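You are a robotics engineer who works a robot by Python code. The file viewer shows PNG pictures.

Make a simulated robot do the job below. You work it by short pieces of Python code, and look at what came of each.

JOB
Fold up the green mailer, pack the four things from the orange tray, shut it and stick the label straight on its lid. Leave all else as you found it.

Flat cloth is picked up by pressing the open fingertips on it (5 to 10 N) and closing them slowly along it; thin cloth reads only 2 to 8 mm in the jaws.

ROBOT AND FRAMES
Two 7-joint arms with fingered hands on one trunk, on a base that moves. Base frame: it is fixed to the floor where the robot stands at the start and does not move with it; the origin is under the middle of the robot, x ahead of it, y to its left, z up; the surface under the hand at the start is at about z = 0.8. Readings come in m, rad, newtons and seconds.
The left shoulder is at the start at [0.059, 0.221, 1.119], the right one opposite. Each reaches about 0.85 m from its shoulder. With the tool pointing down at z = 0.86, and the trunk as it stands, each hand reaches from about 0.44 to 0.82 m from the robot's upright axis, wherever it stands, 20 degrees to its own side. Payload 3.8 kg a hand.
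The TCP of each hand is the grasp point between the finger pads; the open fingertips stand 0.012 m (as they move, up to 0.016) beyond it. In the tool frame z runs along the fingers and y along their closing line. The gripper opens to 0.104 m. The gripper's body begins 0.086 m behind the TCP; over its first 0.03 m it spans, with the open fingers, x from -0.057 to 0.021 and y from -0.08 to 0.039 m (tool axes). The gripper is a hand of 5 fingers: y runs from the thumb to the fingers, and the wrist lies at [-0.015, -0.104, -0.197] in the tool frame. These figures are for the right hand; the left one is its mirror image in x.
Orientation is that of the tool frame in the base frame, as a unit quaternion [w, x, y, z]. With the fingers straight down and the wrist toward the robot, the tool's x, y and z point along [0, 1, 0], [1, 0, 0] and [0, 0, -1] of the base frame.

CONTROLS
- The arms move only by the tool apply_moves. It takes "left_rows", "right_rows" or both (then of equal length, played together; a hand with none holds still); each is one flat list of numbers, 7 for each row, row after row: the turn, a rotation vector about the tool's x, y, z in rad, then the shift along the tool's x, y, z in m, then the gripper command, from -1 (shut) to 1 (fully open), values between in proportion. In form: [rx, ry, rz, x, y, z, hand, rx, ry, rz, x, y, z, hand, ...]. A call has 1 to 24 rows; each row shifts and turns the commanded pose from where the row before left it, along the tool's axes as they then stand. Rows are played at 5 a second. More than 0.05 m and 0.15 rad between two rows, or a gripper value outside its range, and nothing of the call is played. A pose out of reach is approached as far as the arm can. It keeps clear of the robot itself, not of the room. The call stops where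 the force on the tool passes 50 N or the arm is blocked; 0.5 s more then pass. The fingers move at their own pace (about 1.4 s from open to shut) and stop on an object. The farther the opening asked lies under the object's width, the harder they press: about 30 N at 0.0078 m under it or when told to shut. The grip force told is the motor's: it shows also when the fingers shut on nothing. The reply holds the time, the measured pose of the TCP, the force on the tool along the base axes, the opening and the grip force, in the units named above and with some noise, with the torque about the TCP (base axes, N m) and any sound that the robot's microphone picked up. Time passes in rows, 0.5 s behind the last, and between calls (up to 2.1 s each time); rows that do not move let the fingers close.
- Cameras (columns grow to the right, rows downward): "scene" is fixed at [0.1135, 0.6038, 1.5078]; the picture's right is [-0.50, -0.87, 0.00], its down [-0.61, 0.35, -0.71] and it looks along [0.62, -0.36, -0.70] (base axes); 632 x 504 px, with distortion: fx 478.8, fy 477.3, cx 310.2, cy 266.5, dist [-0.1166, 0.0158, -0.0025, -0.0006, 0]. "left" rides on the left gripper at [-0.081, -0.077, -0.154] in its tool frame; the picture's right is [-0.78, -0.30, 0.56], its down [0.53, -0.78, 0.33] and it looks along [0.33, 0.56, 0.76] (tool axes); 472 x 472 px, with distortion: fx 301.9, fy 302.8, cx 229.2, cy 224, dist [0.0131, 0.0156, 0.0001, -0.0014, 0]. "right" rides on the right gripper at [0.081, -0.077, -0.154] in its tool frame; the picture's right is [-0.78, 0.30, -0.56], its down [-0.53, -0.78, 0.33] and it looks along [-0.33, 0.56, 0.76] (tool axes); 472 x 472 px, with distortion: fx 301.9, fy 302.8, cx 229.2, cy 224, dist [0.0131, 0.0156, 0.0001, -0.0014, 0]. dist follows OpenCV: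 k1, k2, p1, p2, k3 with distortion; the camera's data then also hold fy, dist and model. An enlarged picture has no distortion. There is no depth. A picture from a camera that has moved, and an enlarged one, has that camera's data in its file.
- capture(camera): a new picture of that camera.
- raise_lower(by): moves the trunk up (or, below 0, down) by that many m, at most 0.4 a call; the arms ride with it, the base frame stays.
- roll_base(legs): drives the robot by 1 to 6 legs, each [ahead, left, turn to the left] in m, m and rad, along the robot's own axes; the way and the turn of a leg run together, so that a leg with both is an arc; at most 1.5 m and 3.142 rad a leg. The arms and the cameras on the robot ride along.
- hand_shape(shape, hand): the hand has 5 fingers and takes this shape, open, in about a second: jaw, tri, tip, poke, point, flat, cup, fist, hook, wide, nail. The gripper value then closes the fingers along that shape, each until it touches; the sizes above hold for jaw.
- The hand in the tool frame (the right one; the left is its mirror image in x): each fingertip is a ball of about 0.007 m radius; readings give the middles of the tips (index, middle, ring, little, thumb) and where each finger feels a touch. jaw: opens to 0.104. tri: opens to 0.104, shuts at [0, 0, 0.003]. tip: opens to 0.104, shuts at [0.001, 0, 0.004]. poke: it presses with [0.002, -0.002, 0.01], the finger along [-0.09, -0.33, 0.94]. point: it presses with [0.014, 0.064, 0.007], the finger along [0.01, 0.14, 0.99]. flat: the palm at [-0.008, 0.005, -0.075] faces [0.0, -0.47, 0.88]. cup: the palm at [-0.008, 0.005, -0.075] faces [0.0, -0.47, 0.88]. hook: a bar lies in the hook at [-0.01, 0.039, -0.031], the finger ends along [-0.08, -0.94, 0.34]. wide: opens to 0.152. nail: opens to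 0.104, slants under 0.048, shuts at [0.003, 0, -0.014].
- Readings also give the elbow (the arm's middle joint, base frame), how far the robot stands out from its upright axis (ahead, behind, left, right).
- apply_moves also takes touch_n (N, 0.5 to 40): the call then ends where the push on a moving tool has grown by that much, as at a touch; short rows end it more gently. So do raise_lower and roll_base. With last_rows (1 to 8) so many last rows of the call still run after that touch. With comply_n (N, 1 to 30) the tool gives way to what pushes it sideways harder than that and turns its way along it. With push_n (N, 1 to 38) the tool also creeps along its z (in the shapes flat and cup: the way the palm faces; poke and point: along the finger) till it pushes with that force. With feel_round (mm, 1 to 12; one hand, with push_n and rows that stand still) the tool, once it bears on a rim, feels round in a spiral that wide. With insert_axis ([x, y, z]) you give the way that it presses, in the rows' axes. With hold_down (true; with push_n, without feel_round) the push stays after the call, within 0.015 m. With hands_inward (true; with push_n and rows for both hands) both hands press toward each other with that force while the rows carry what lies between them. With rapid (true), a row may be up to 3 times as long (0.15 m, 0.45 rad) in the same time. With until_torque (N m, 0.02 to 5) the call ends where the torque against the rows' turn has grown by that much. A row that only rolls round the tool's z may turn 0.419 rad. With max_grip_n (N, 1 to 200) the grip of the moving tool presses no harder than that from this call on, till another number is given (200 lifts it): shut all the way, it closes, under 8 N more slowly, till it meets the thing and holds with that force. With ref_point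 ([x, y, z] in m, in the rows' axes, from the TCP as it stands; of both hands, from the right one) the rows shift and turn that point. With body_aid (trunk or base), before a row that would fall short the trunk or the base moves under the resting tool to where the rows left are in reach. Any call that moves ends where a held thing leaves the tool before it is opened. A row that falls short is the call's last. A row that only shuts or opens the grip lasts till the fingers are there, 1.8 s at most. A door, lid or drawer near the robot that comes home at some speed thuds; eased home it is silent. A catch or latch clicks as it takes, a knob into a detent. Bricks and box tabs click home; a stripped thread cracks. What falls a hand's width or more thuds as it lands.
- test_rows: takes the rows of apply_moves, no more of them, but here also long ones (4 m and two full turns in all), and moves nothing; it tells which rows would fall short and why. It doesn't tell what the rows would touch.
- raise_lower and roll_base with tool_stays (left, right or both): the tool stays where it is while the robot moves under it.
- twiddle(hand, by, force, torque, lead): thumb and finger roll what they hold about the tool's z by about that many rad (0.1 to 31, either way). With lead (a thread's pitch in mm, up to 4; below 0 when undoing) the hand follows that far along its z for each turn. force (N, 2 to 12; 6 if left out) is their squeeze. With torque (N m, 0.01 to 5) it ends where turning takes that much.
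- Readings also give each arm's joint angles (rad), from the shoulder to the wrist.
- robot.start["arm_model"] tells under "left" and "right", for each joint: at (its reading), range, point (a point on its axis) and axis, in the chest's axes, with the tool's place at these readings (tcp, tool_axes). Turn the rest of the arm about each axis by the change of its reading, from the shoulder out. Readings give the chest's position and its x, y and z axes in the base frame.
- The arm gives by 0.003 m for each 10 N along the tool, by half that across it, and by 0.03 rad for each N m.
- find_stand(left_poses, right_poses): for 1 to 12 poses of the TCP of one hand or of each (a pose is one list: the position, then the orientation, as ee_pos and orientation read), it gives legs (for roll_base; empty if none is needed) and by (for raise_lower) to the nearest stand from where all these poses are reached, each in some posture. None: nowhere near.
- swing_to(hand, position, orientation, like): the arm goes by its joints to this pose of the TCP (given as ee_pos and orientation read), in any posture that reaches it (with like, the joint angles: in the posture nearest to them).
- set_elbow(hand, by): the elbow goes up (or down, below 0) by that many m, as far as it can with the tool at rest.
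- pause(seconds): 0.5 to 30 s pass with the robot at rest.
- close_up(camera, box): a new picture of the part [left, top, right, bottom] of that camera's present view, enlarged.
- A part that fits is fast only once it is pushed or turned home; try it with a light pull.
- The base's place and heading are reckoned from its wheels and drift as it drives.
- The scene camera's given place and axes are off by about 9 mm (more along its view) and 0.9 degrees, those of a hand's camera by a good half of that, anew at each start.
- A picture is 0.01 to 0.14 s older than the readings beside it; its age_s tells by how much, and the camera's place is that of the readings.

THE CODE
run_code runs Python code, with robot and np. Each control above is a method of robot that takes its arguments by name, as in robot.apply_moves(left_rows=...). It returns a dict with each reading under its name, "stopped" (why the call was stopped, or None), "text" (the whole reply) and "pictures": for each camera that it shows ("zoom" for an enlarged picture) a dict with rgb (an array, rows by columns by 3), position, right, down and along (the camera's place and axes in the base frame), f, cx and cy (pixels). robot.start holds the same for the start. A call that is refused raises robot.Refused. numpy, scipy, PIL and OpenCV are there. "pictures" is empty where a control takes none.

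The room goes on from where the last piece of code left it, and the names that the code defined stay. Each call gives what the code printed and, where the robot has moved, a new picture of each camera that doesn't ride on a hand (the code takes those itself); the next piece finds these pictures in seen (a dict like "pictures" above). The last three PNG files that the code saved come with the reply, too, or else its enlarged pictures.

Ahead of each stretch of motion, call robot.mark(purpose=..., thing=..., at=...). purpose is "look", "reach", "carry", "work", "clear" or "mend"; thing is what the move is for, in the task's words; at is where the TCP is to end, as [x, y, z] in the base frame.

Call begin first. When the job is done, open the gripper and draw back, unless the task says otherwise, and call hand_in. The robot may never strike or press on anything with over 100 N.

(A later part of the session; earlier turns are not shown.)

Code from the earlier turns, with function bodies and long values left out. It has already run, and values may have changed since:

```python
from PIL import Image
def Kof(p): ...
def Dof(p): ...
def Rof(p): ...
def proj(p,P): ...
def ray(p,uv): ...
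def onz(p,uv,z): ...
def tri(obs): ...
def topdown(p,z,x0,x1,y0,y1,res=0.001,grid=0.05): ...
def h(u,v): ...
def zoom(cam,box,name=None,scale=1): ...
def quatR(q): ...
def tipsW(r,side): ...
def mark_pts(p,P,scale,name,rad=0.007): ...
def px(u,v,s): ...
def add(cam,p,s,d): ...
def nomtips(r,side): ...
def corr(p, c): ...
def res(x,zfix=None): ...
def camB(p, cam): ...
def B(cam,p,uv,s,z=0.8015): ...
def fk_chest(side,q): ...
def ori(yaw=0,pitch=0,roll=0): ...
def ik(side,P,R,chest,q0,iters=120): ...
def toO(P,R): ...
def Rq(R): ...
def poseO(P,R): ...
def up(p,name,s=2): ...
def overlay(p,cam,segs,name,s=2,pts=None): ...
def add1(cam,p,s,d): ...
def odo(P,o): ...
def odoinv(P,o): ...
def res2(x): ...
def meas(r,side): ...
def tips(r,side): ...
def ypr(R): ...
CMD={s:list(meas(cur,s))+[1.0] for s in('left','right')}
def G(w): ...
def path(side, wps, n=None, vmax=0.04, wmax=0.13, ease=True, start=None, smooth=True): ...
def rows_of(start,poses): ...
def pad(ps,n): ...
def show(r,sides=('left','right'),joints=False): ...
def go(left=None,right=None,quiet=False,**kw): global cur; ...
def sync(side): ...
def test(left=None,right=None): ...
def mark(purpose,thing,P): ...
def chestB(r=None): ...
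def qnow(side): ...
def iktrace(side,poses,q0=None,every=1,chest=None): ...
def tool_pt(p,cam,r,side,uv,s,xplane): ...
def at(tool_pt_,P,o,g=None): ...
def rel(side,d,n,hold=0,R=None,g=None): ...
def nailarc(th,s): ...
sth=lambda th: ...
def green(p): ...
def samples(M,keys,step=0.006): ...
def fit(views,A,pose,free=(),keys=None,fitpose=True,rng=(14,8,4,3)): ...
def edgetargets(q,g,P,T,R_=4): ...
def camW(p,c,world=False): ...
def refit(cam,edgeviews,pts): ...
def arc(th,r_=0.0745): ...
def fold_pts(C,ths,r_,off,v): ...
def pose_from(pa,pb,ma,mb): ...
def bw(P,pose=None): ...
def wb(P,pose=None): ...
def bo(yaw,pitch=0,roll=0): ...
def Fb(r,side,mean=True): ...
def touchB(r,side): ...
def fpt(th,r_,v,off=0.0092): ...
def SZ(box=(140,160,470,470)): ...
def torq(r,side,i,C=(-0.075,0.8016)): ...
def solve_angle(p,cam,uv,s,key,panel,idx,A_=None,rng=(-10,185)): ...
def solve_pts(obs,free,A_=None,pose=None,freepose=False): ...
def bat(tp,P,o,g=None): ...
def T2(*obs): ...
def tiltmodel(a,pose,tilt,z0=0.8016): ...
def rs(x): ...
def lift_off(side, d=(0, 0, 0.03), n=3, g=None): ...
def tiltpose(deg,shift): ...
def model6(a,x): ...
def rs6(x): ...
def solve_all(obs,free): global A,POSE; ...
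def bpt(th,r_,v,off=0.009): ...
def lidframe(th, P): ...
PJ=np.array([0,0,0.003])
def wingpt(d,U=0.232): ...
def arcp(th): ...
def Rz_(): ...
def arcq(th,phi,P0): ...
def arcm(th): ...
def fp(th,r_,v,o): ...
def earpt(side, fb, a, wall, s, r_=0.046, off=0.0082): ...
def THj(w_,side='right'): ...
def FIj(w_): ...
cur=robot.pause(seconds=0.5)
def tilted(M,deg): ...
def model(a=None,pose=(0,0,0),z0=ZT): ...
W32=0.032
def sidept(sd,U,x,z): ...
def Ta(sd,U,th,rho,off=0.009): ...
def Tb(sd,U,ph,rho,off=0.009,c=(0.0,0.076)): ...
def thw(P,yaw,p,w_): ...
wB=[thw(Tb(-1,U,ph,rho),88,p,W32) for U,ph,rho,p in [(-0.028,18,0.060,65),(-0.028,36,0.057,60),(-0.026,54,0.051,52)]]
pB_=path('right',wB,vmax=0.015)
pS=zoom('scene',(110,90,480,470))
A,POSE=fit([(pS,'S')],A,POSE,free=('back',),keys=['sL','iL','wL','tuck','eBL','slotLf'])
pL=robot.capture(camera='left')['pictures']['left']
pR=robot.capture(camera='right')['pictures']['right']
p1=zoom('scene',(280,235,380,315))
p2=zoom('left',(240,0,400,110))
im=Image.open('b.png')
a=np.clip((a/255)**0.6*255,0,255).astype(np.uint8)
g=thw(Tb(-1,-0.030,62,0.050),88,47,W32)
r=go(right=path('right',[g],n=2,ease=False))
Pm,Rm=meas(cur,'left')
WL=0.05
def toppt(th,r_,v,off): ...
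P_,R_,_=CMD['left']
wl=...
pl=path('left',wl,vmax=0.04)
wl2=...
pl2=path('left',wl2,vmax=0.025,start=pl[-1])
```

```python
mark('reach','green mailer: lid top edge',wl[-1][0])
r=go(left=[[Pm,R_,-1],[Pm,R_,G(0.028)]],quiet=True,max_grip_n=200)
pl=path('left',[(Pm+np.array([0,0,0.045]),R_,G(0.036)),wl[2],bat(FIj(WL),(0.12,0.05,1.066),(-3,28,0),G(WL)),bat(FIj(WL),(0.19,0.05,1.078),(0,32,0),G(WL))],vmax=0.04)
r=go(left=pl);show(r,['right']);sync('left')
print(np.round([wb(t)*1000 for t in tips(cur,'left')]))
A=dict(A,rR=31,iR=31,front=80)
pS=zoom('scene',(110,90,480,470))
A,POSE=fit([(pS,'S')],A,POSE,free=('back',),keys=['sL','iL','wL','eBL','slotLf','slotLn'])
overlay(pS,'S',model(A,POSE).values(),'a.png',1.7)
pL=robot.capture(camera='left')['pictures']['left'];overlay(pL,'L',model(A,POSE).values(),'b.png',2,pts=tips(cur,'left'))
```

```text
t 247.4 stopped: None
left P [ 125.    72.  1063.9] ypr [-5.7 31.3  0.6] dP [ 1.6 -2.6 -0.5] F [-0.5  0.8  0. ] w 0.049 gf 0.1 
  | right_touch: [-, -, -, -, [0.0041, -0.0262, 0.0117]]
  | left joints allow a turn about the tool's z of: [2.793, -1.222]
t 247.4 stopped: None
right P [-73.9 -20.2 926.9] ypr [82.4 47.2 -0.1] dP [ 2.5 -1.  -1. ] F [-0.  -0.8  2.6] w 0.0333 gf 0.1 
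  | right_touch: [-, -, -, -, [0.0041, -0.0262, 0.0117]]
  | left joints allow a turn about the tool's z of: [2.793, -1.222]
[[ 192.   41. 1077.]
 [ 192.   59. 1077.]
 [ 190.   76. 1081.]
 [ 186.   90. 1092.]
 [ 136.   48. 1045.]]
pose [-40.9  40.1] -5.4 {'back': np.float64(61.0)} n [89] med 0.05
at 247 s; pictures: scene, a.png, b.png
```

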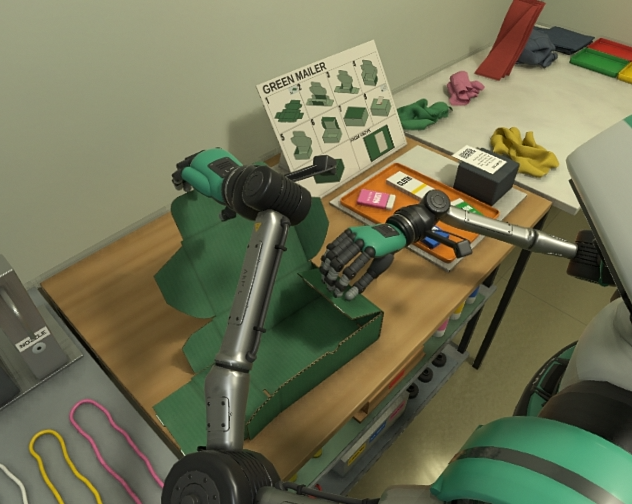

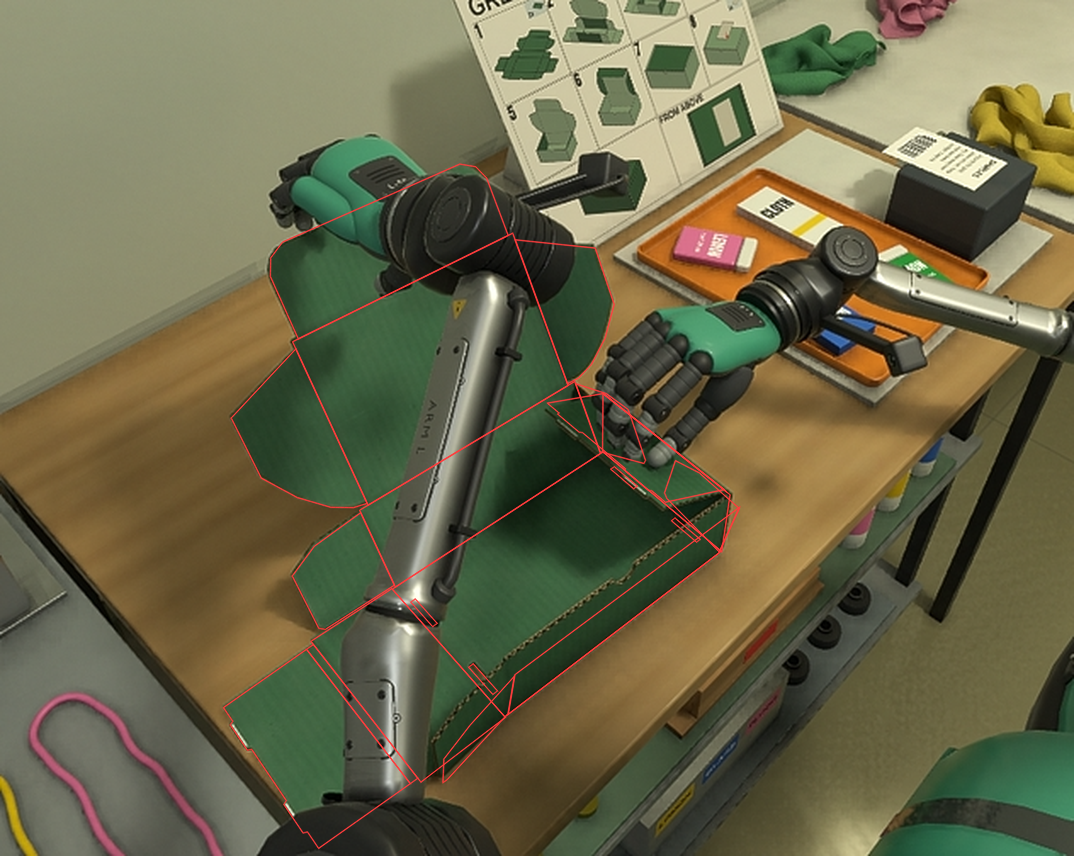

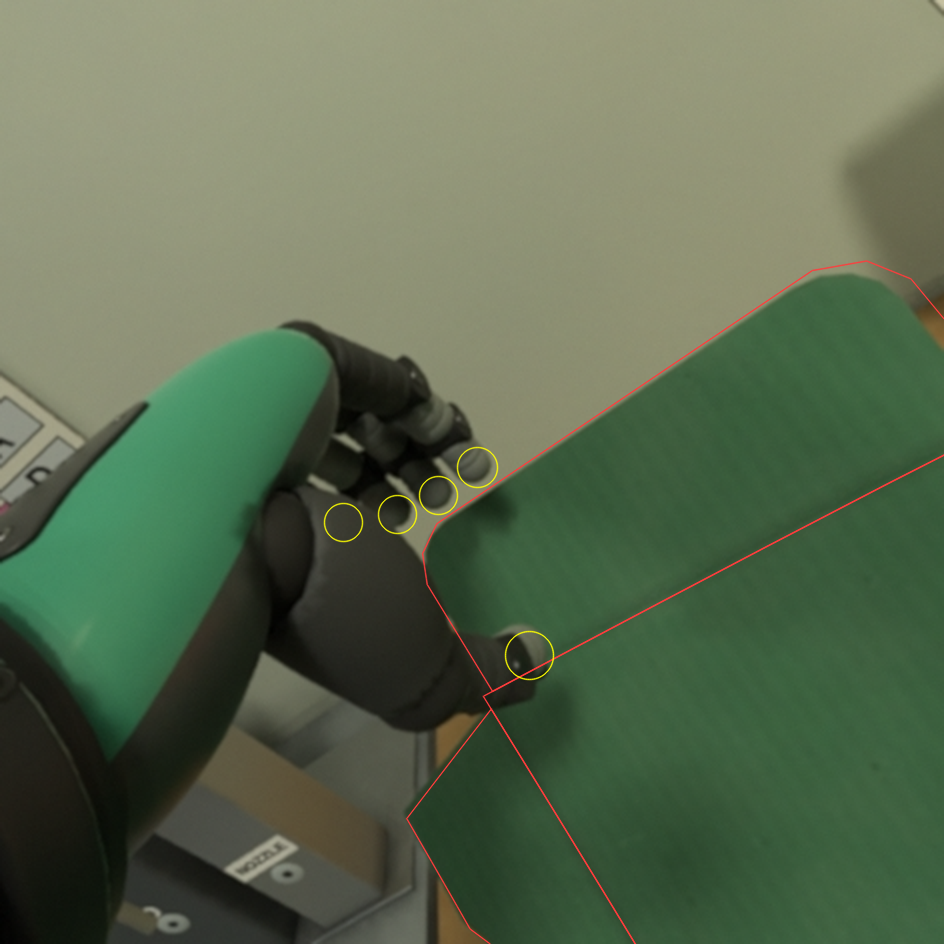

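```python
A['front']=90
pl=path('left',[bat(FIj(WL),(0.222,0.045,1.074),(0,32,0),G(WL)),bat(FIj(WL),(0.239,0.045,1.056),(0,32,0),G(WL)),bat(FIj(WL),(0.236,0.045,1.037),(0,32,0),G(WL))],vmax=0.025)
r=go(left=pl,quiet=True)
wl2=[bat(FIj(WL),toppt(t,rr,0.045,o),(0,p,0),G(WL)) for t,rr,o,p in[(66,0.277,0.014,30),(74,0.274,0.012,27),(81,0.272,0.011,24),(86,0.271,0.010,22)]]
mark('work','green mailer: back wall (by lid edge)',wl2[-1][0])
pl2=path('left',wl2,vmax=0.022)
r=go(left=pl2+[pl2[-1]]);show(r,['right'])
print(touchB(r,'left'))
pS=zoom('scene',(110,90,480,470))
A,POSE=fit([(pS,'S')],dict(A,back=85,lid=3),POSE,free=('back',),keys=['sL','iL','wL','eBL','slotLf','slotLn','wR'])
overlay(pS,'S',model(A,POSE).values(),'a.png',1.7)
p1=zoom('scene',(280,235,400,335));overlay(p1,'S',[model(A,POSE)[k] for k in('eBR','eFR','sR','iR')],'b.png',2)
def bright(n,g=0.6):
    a=np.array(Image.open(n)).astype(float);Image.fromarray(np.clip((a/255)**g*255,0,255).astype(np.uint8)).save(n)
bright('b.png')
pR=robot.capture(camera='right')['pictures']['right'];overlay(pR,'R',model(A,POSE).values(),'c.png',2,pts=tips(cur,'right'))
```

```text
t 250.9 stopped: None
left P [  33.5   77.2 1062.5] ypr [-5.2 22.2 -0.2] dP [-2.2 -0.9 -0.1] F [ 0.9  0.1 -0.1] w 0.05 gf 0.0 
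  | right_touch: [-, -, -, -, [0.0042, -0.028, 0.012]]
  | left joints allow a turn about the tool's z of: [3.84, -1.92]
t 250.9 stopped: None
right P [-73.9 -20.1 926.9] ypr [82.4 47.3 -0.2] dP [ 2.5 -0.9 -1. ] F [-0.4 -0.2  1.4] w 0.0309 gf 0.1 
  | right_touch: [-, -, -, -, [0.0042, -0.028, 0.012]]
  | left joints allow a turn about the tool's z of: [3.84, -1.92]
None
pose [-43.3  40.2] -5.92 {'back': np.float64(84.9)} n [88] med 0.47
at 251 s; pictures: scene, a.png, b.png, c.png
```

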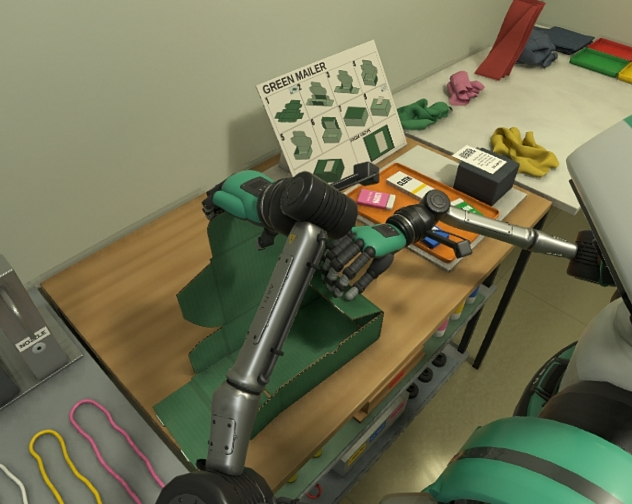

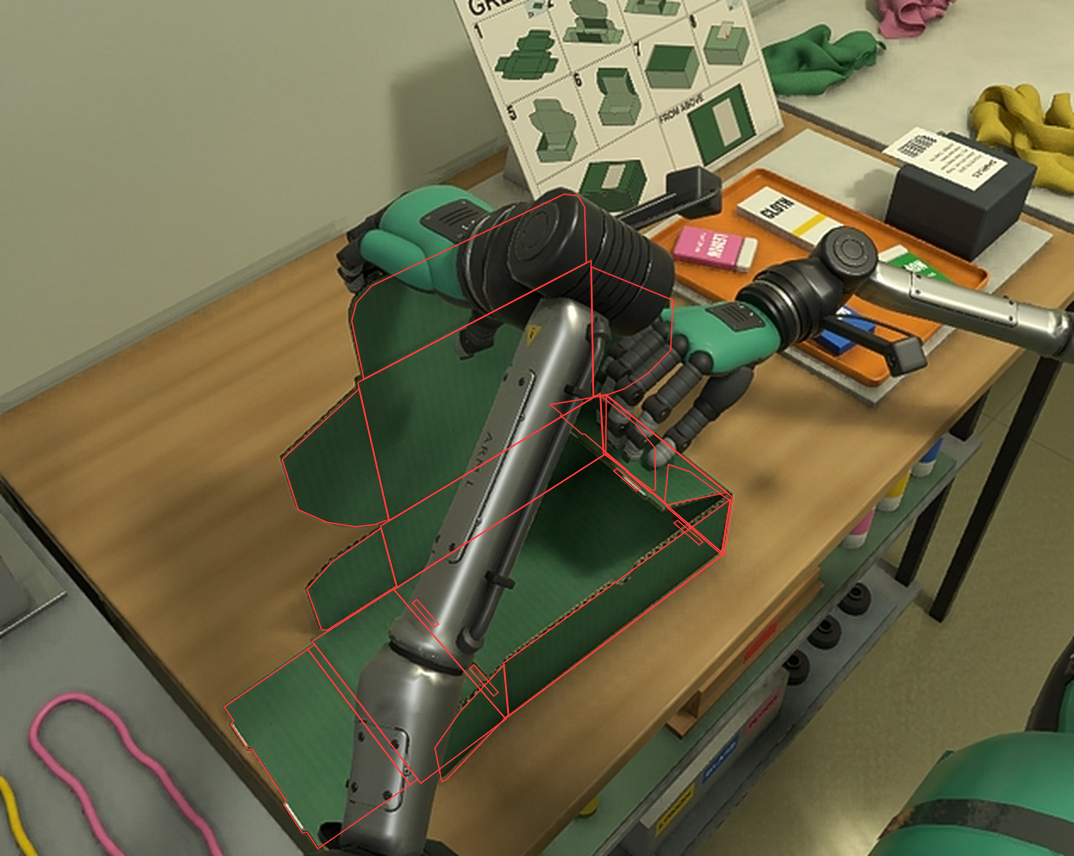

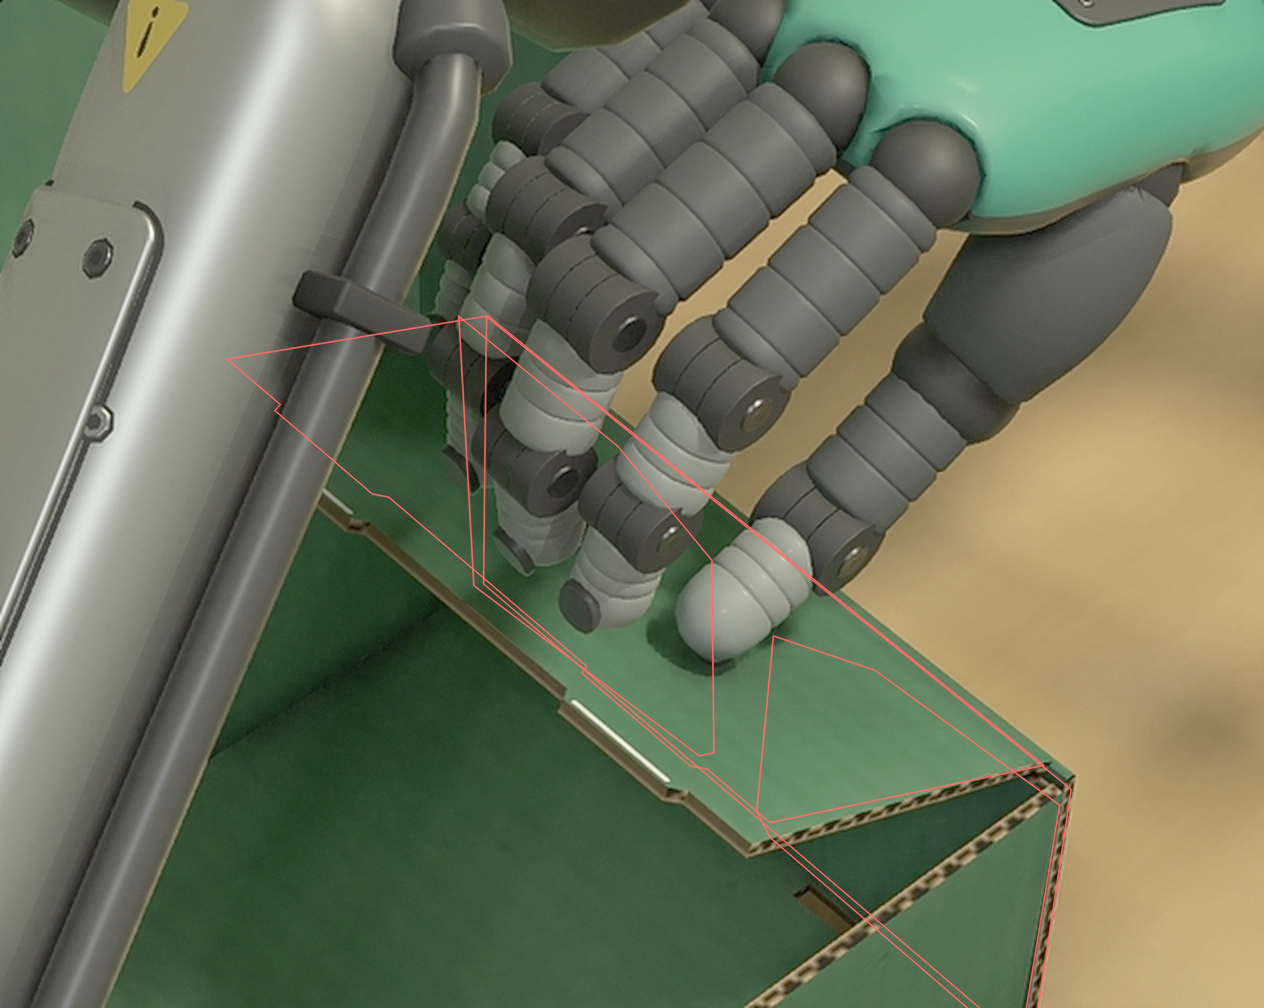

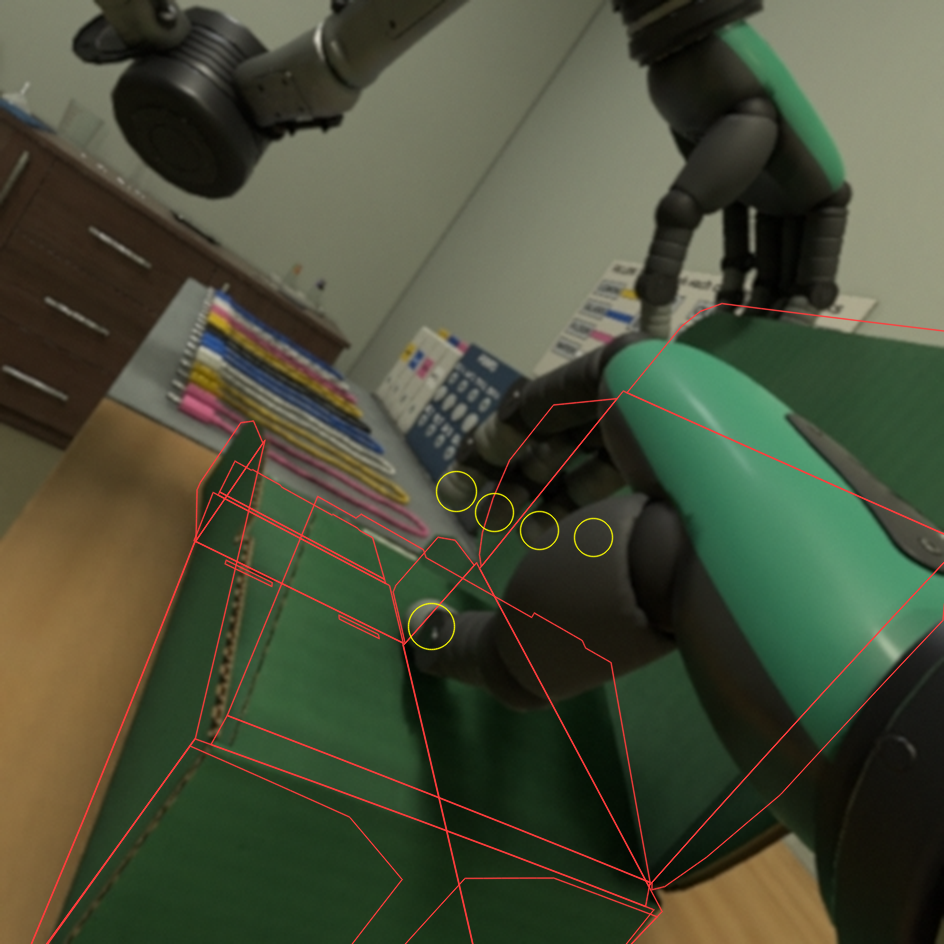

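```python
sync('right')
POSE=(-0.0420,0.0401,-5.6)
print(np.round([wb(t)*1000 for t in tips(cur,'right')]))
def TF(sd,U,T,F,yaw=90):
    T=np.array(T)/1000;F=np.array(F)/1000;d=F-T;L=np.linalg.norm(d);p=np.degrees(np.arctan2(d[1],d[0]))+np.degrees(0.0015/L);w_=max(L-0.015,0.0)
    return bat(THj(w_),sidept(sd,U,*T),(-sd*yaw,p,0),G(w_))
wC=[thw(sidept(-1,-0.031,0.037,0.0945),89,31,W32),TF(-1,-0.033,(20,88),(66,96)),TF(-1,-0.034,(3,88),(56,83.5)),TF(-1,-0.034,(-8.5,80),(54,72)),TF(-1,-0.034,(-10,62),(49,59)),TF(-1,-0.034,(-10,48),(39,45))]
for p in wC: print(np.round(wb(p[0])*1000),np.round(ypr(p[1])),round(p[2],2))
pC=path('right',wC,vmax=0.014,wmax=0.10)
print(len(pC));test(None,pC);iktrace('right',pC,every=3)
```

```text
[[-31. -45. 940.]
 [-15. -45. 941.]
 [  3. -48. 945.]
 [ 17. -55. 955.]
 [-26. -77. 908.]]
[-31. -60. 910.] [83. 31.  0.] -0.38
[-33. -73. 896.] [84. 12.  0.] -0.39
[-34. -86. 890.] [84. -3.  0.] -0.27
[-34. -93. 880.] [84. -6.  0.] -0.08
[-34. -96. 865.] [84. -1.  0.] -0.15
[ -34. -101.  851.] [84. -2.  0.] -0.34
14
every row is in reach
right fingertips at the last pose, as now bent (base frame): [[0.529, 0.287, 0.846], [0.545, 0.29, 0.846], [0.562, 0.294, 0.85], [0.576, 0.3, 0.862], [0.544, 0.242, 0.849]]
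0 [-0.075 -0.019  0.924] [83. 45. -0.] e0.000 [ 0.48  0.59 -0.35  1.92  1.85 -1.03 -1.04] elb [-0.37 -0.37  0.89] wr [-0.09 -0.23  0.99] d0.404
3 [-0.079 -0.017  0.909] [83. 30. -0.] e0.000 [ 0.62  0.62 -0.46  1.96  1.62 -1.14 -0.79] elb [-0.34 -0.38  0.91] wr [-0.09 -0.21  1.03] d0.396
6 [-0.082 -0.028  0.897] [84. 13. -0.] e0.000 [ 0.91  0.74 -0.75  1.96  1.55 -1.18 -0.6 ] elb [-0.3  -0.4   0.96] wr [-0.08 -0.18  1.07] d0.395
9 [-0.084 -0.042  0.89 ] [84. -3.  0.] e0.000 [ 1.29  0.78 -1.13  1.93  1.54 -1.24 -0.42] elb [-0.26 -0.4   1.03] wr [-0.08 -0.14  1.09] d0.402
12 [-0.086 -0.055  0.856] [84. -2.  0.] e0.000 [ 1.26  0.85 -1.2   1.94  1.56 -1.13 -0.5 ] elb [-0.27 -0.42  1.03] wr [-0.08 -0.16  1.06] d0.401
13 [-0.086 -0.057  0.851] [84. -2.  0.] e0.000 [ 1.25  0.85 -1.2   1.94  1.55 -1.12 -0.51] elb [-0.28 -0.42  1.03] wr [-0.08 -0.16  1.05] d0.401
at 251 s; pictures: scene
```

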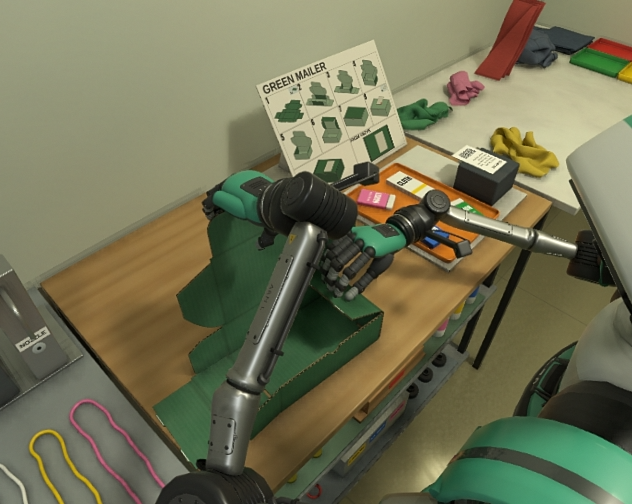

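```python
mark('work','green mailer: right inner wall',TF(-1,-0.034,(-9,40),(14,40))[0])
pC=path('right',wC[:5],vmax=0.007,wmax=0.10)
print(len(pC))
r=go(right=pC+[pC[-1]],max_grip_n=20)
print(touchB(r,'right'),Fb(r,'right'));print(np.round([wb(t)*1000 for t in tips(cur,'right')]))
pS=zoom('scene',(110,90,480,470))
A,POSE=fit([(pS,'S')],dict(A,rR=85,iR=38,sR=90),POSE,free=('back',),keys=['sL','iL','wL','eBL','slotLf','slotLn'])
overlay(pS,'S',model(A,POSE).values(),'a.png',1.7)
p1=zoom('scene',(290,250,410,350));overlay(p1,'S',[model(A,POSE)[k] for k in('sR','iR')],'b.png',2);bright('b.png')
pR=robot.capture(camera='right')['pictures']['right'];overlay(pR,'R',model(A,POSE).values(),'c.png',2,pts=tips(cur,'right'))
```

```text
15
t 254.6 stopped: None
right P [-86.3 -51.9 865.5] ypr [84.5 -1.8 -0.1] dP [-1.1  0.5  0.6] F [ 0.4 -1.4  3.9] w 0.0412 gf 1.9 
  | right_touch: [[0.0083, 0.0274, 0.0111], [-0.0125, 0.0277, 0.0108], -, -, [-0.0004, -0.0193, 0.0022]]
  | right joints allow a turn about the tool's z of: [2.967, -2.269]
[[-43.4, -68.8, 853.5], [-22.6, -68.5, 853.8], None, None, [-34.7, -115.2, 863.9]] [ 0.55 -1.33  3.9 ]
[[ -41.  -69.  861.]
 [ -24.  -66.  862.]
 [  -7.  -71.  866.]
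 [   8.  -69.  876.]
 [ -35. -121.  865.]]
pose [-43.3  42. ] -6.09 {'back': np.float64(85.3)} n [86] med 0.46
at 255 s; pictures: scene, a.png, b.png, c.png
```

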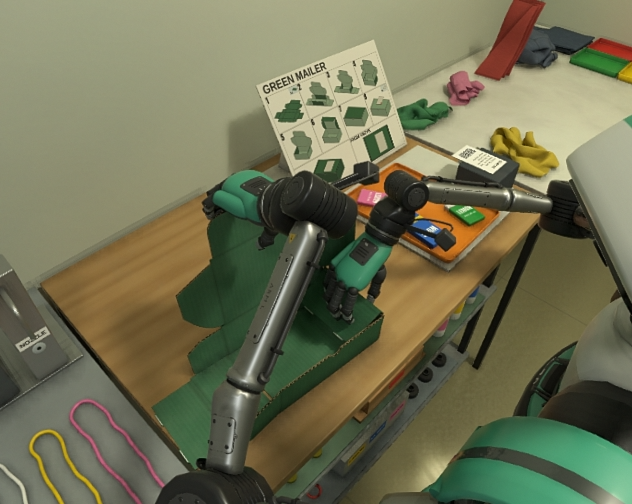

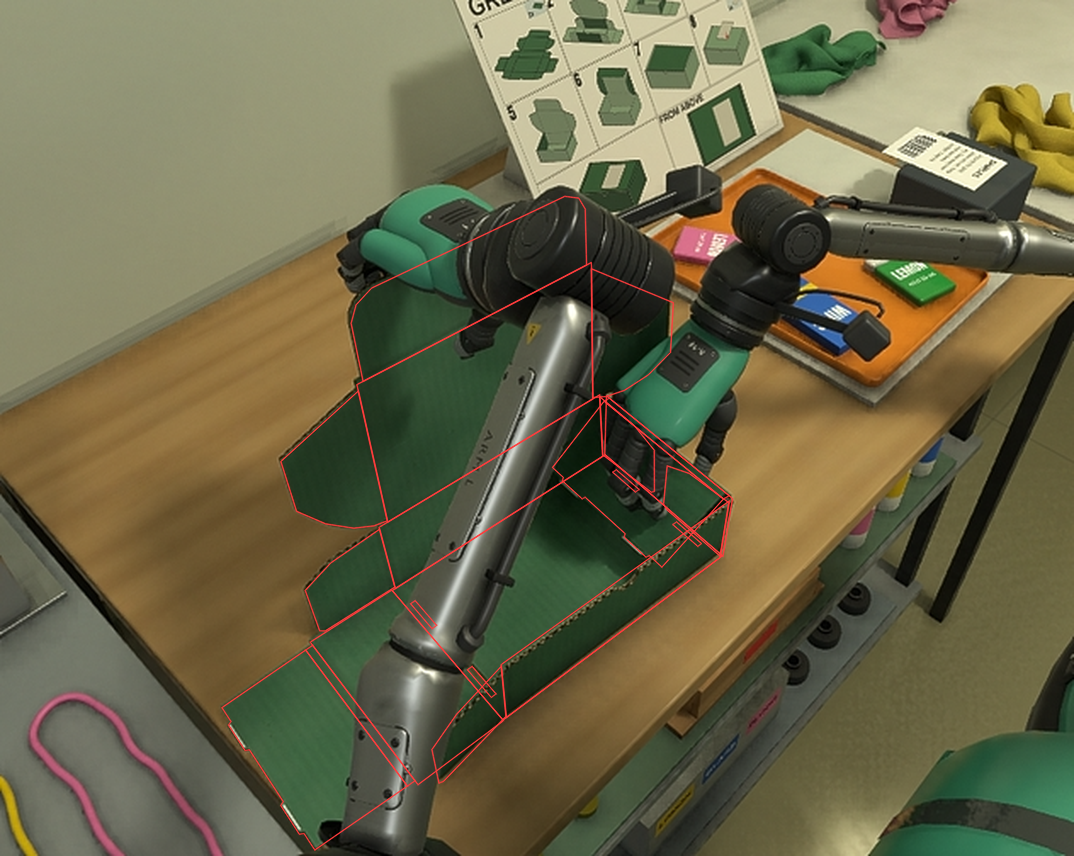

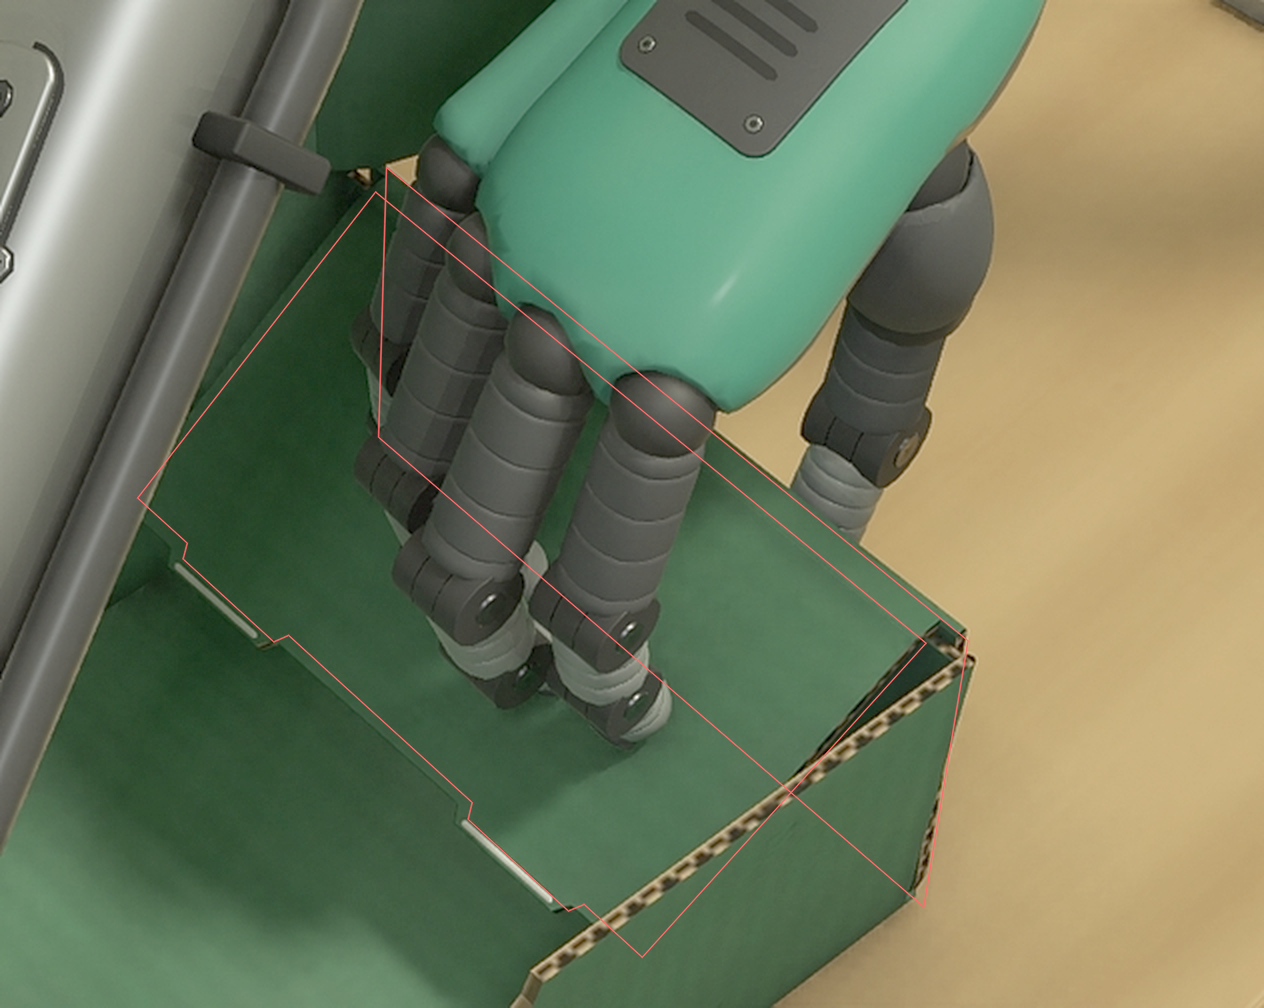

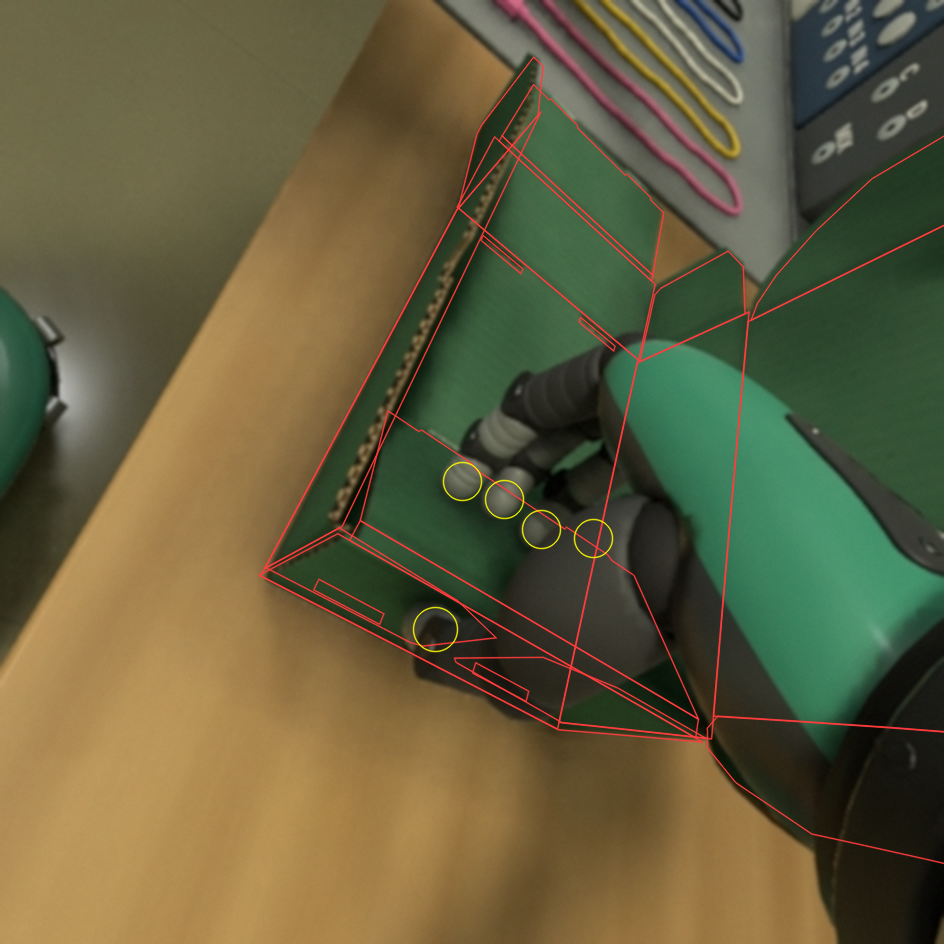

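```python
sync('right');CMD['right'][2]=G(0.0436)
POSE=(-0.0428,0.0418,-5.9)
wD=[TF(-1,-0.034,(-8.8,50),(39,47)),TF(-1,-0.034,(-8.8,41),(26,39)),TF(-1,-0.034,(-8.8,38),(18,37))]
pD=path('right',wD,vmax=0.005,wmax=0.10)
print(len(pD))
r=go(right=pD+[pD[-1]],max_grip_n=20)
print(touchB(r,'right'),Fb(r,'right'));print(np.round([wb(t)*1000 for t in tips(cur,'right')]))
pS=zoom('scene',(110,90,480,470))
A,POSE=fit([(pS,'S')],dict(A,rR=88,iR=85,sR=90),POSE,free=('back',),keys=['sL','iL','wL','eBL','slotLf','slotLn'])
overlay(pS,'S',model(A,POSE).values(),'a.png',1.7)
p1=zoom('scene',(290,250,410,350),'b.png',2);bright('b.png')
pR=robot.capture(camera='right')['pictures']['right'];overlay(pR,'R',model(A,POSE).values(),'c.png',2,pts=tips(cur,'right'))
```

```text
8
t 256.9 stopped: None
right P [-89.4 -64.2 842.4] ypr [83.9  1.1  0.2] dP [-1.3  1.2  0.4] F [-0.  -0.8  1. ] w 0.0289 gf 11.1 
  | right_touch: [[0.0059, 0.0142, 0.0047], -, [-0.0287, 0.0141, 0.0017], -, [0.0008, -0.0091, 0.0001]]
  | right joints allow a turn about the tool's z of: [1.92, -2.793]
[[-41.3, -95.9, 838.0], None, [-6.7, -96.2, 840.8], None, [-36.3, -119.3, 842.1]] [ 0.05 -0.82  1.  ]
[[ -42.  -90.  840.]
 [ -25.  -87.  839.]
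 [  -8.  -90.  842.]
 [   8.  -89.  855.]
 [ -36. -125.  841.]]
pose [-43.1  39.4] -5.94 {'back': np.float64(85.5)} n [86] med 0.42
at 257 s; pictures: scene, a.png, b.png, c.png
```

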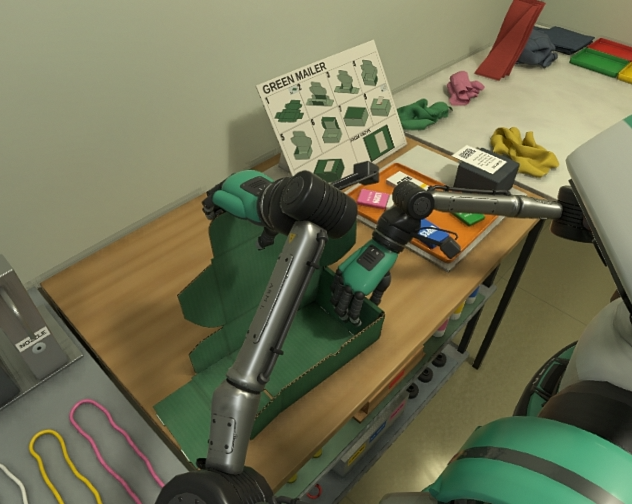

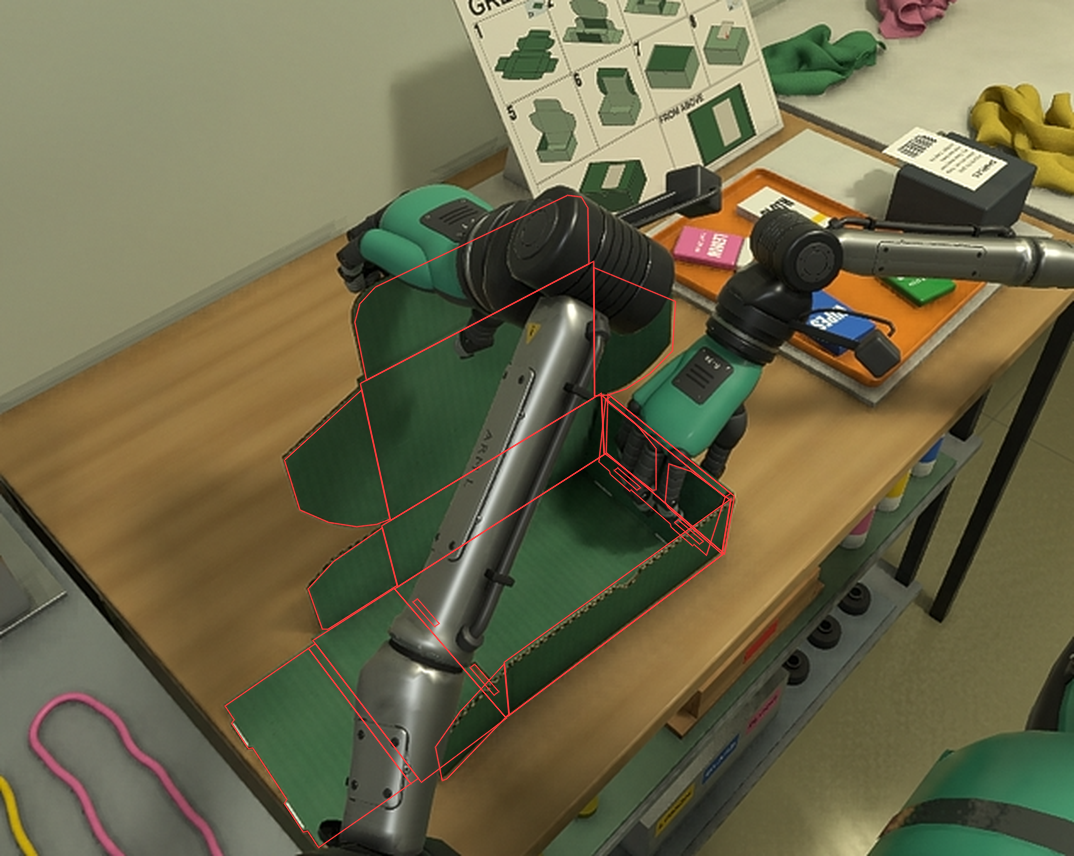

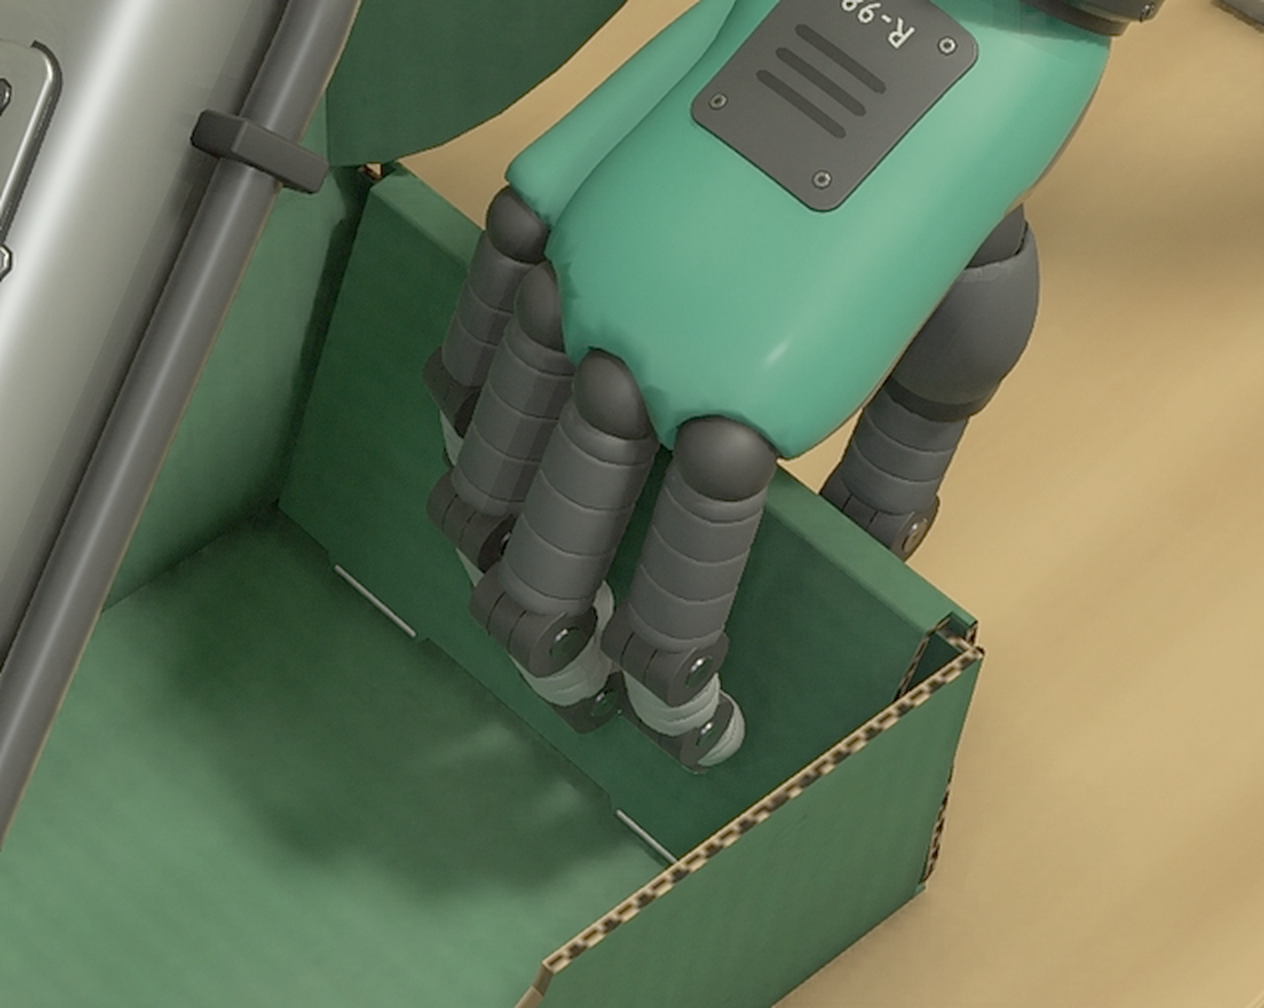

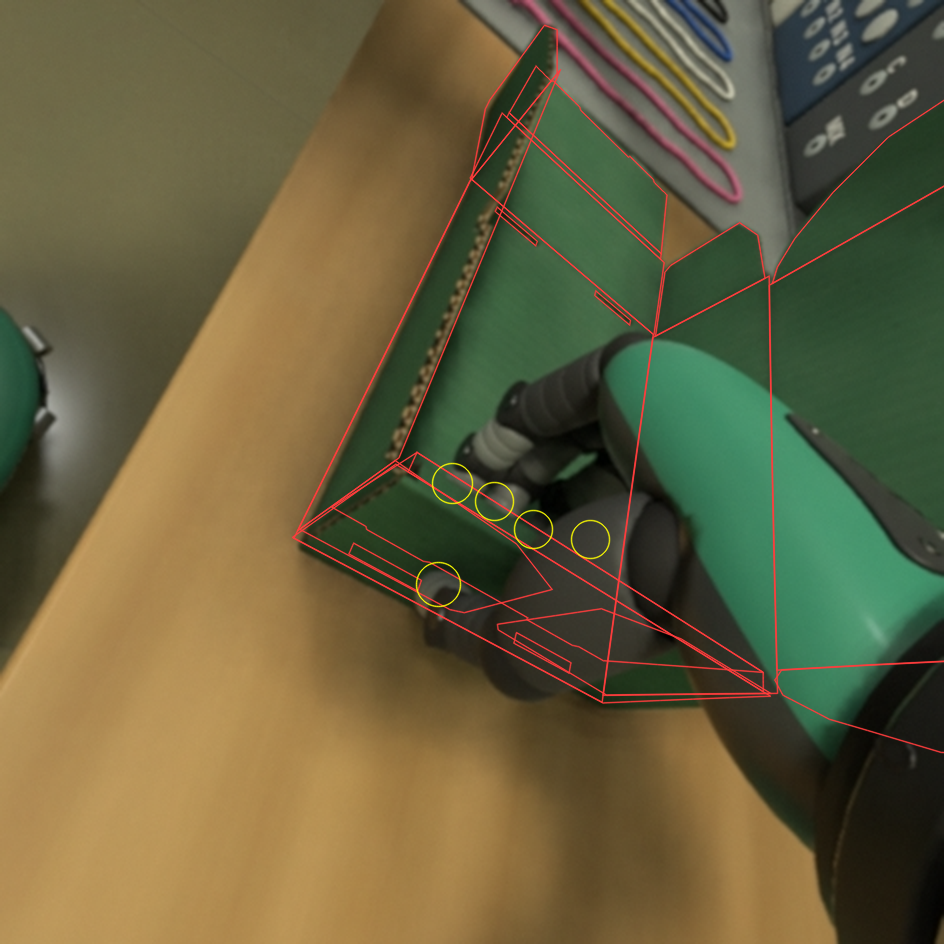

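```python
sync('right')
gq=bat(PJ,sidept(-1,-0.034,0.0045,0.038),(90,0,0),-1)
pE=path('right',[gq],n=4,ease=False)
r=go(right=pE+[pE[-1]]*3,max_grip_n=25)
print(touchB(r,'right'),Fb(r,'right'));print(np.round([wb(t)*1000 for t in tips(cur,'right')]))
p1=zoom('scene',(290,250,410,350),'b.png',2);bright('b.png')
pS=zoom('scene',(110,90,480,470))
A,POSE=fit([(pS,'S')],dict(A,rR=90,iR=90,sR=90),POSE,free=('back',),keys=['sL','iL','wL','eBL','slotLf','slotLn'])
overlay(pS,'S',model(A,POSE).values(),'a.png',1.7)
```

```text
t 258.9 stopped: None
right P [-86.8 -68.3 841.9] ypr [84.6  0.3 -0.3] dP [ 1.8 -0.1 -0.3] F [ 0.5 -0.   3.3] w 0.0189 gf 25.2 
  | left_mean force: [0.39, -0.02, -0.14]
  | right_mean force: [0.43, 0.71, 3.04]
  | right_touch: [[0.0062, 0.0125, 0.0052], [-0.0108, 0.0125, 0.005], [-0.0271, 0.0127, 0.0009], -, [0.0013, -0.007, 0.002]]
  | right joints allow a turn about the tool's z of: [1.92, -2.793]
[[-38.5, -99.2, 836.7], [-21.5, -99.1, 837.0], [-5.2, -98.7, 841.2], None, [-33.4, -118.7, 839.9]] [0.55 0.62 3.04]
[[ -38.  -95.  838.]
 [ -21.  -94.  839.]
 [  -6.  -94.  842.]
 [   9.  -95.  855.]
 [ -33. -122.  840.]]
pose [-42.  44.] -6.51 {'back': np.float64(85.3)} n [84] med 0.48
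at 261 s; pictures: scene, b.png, a.png
```

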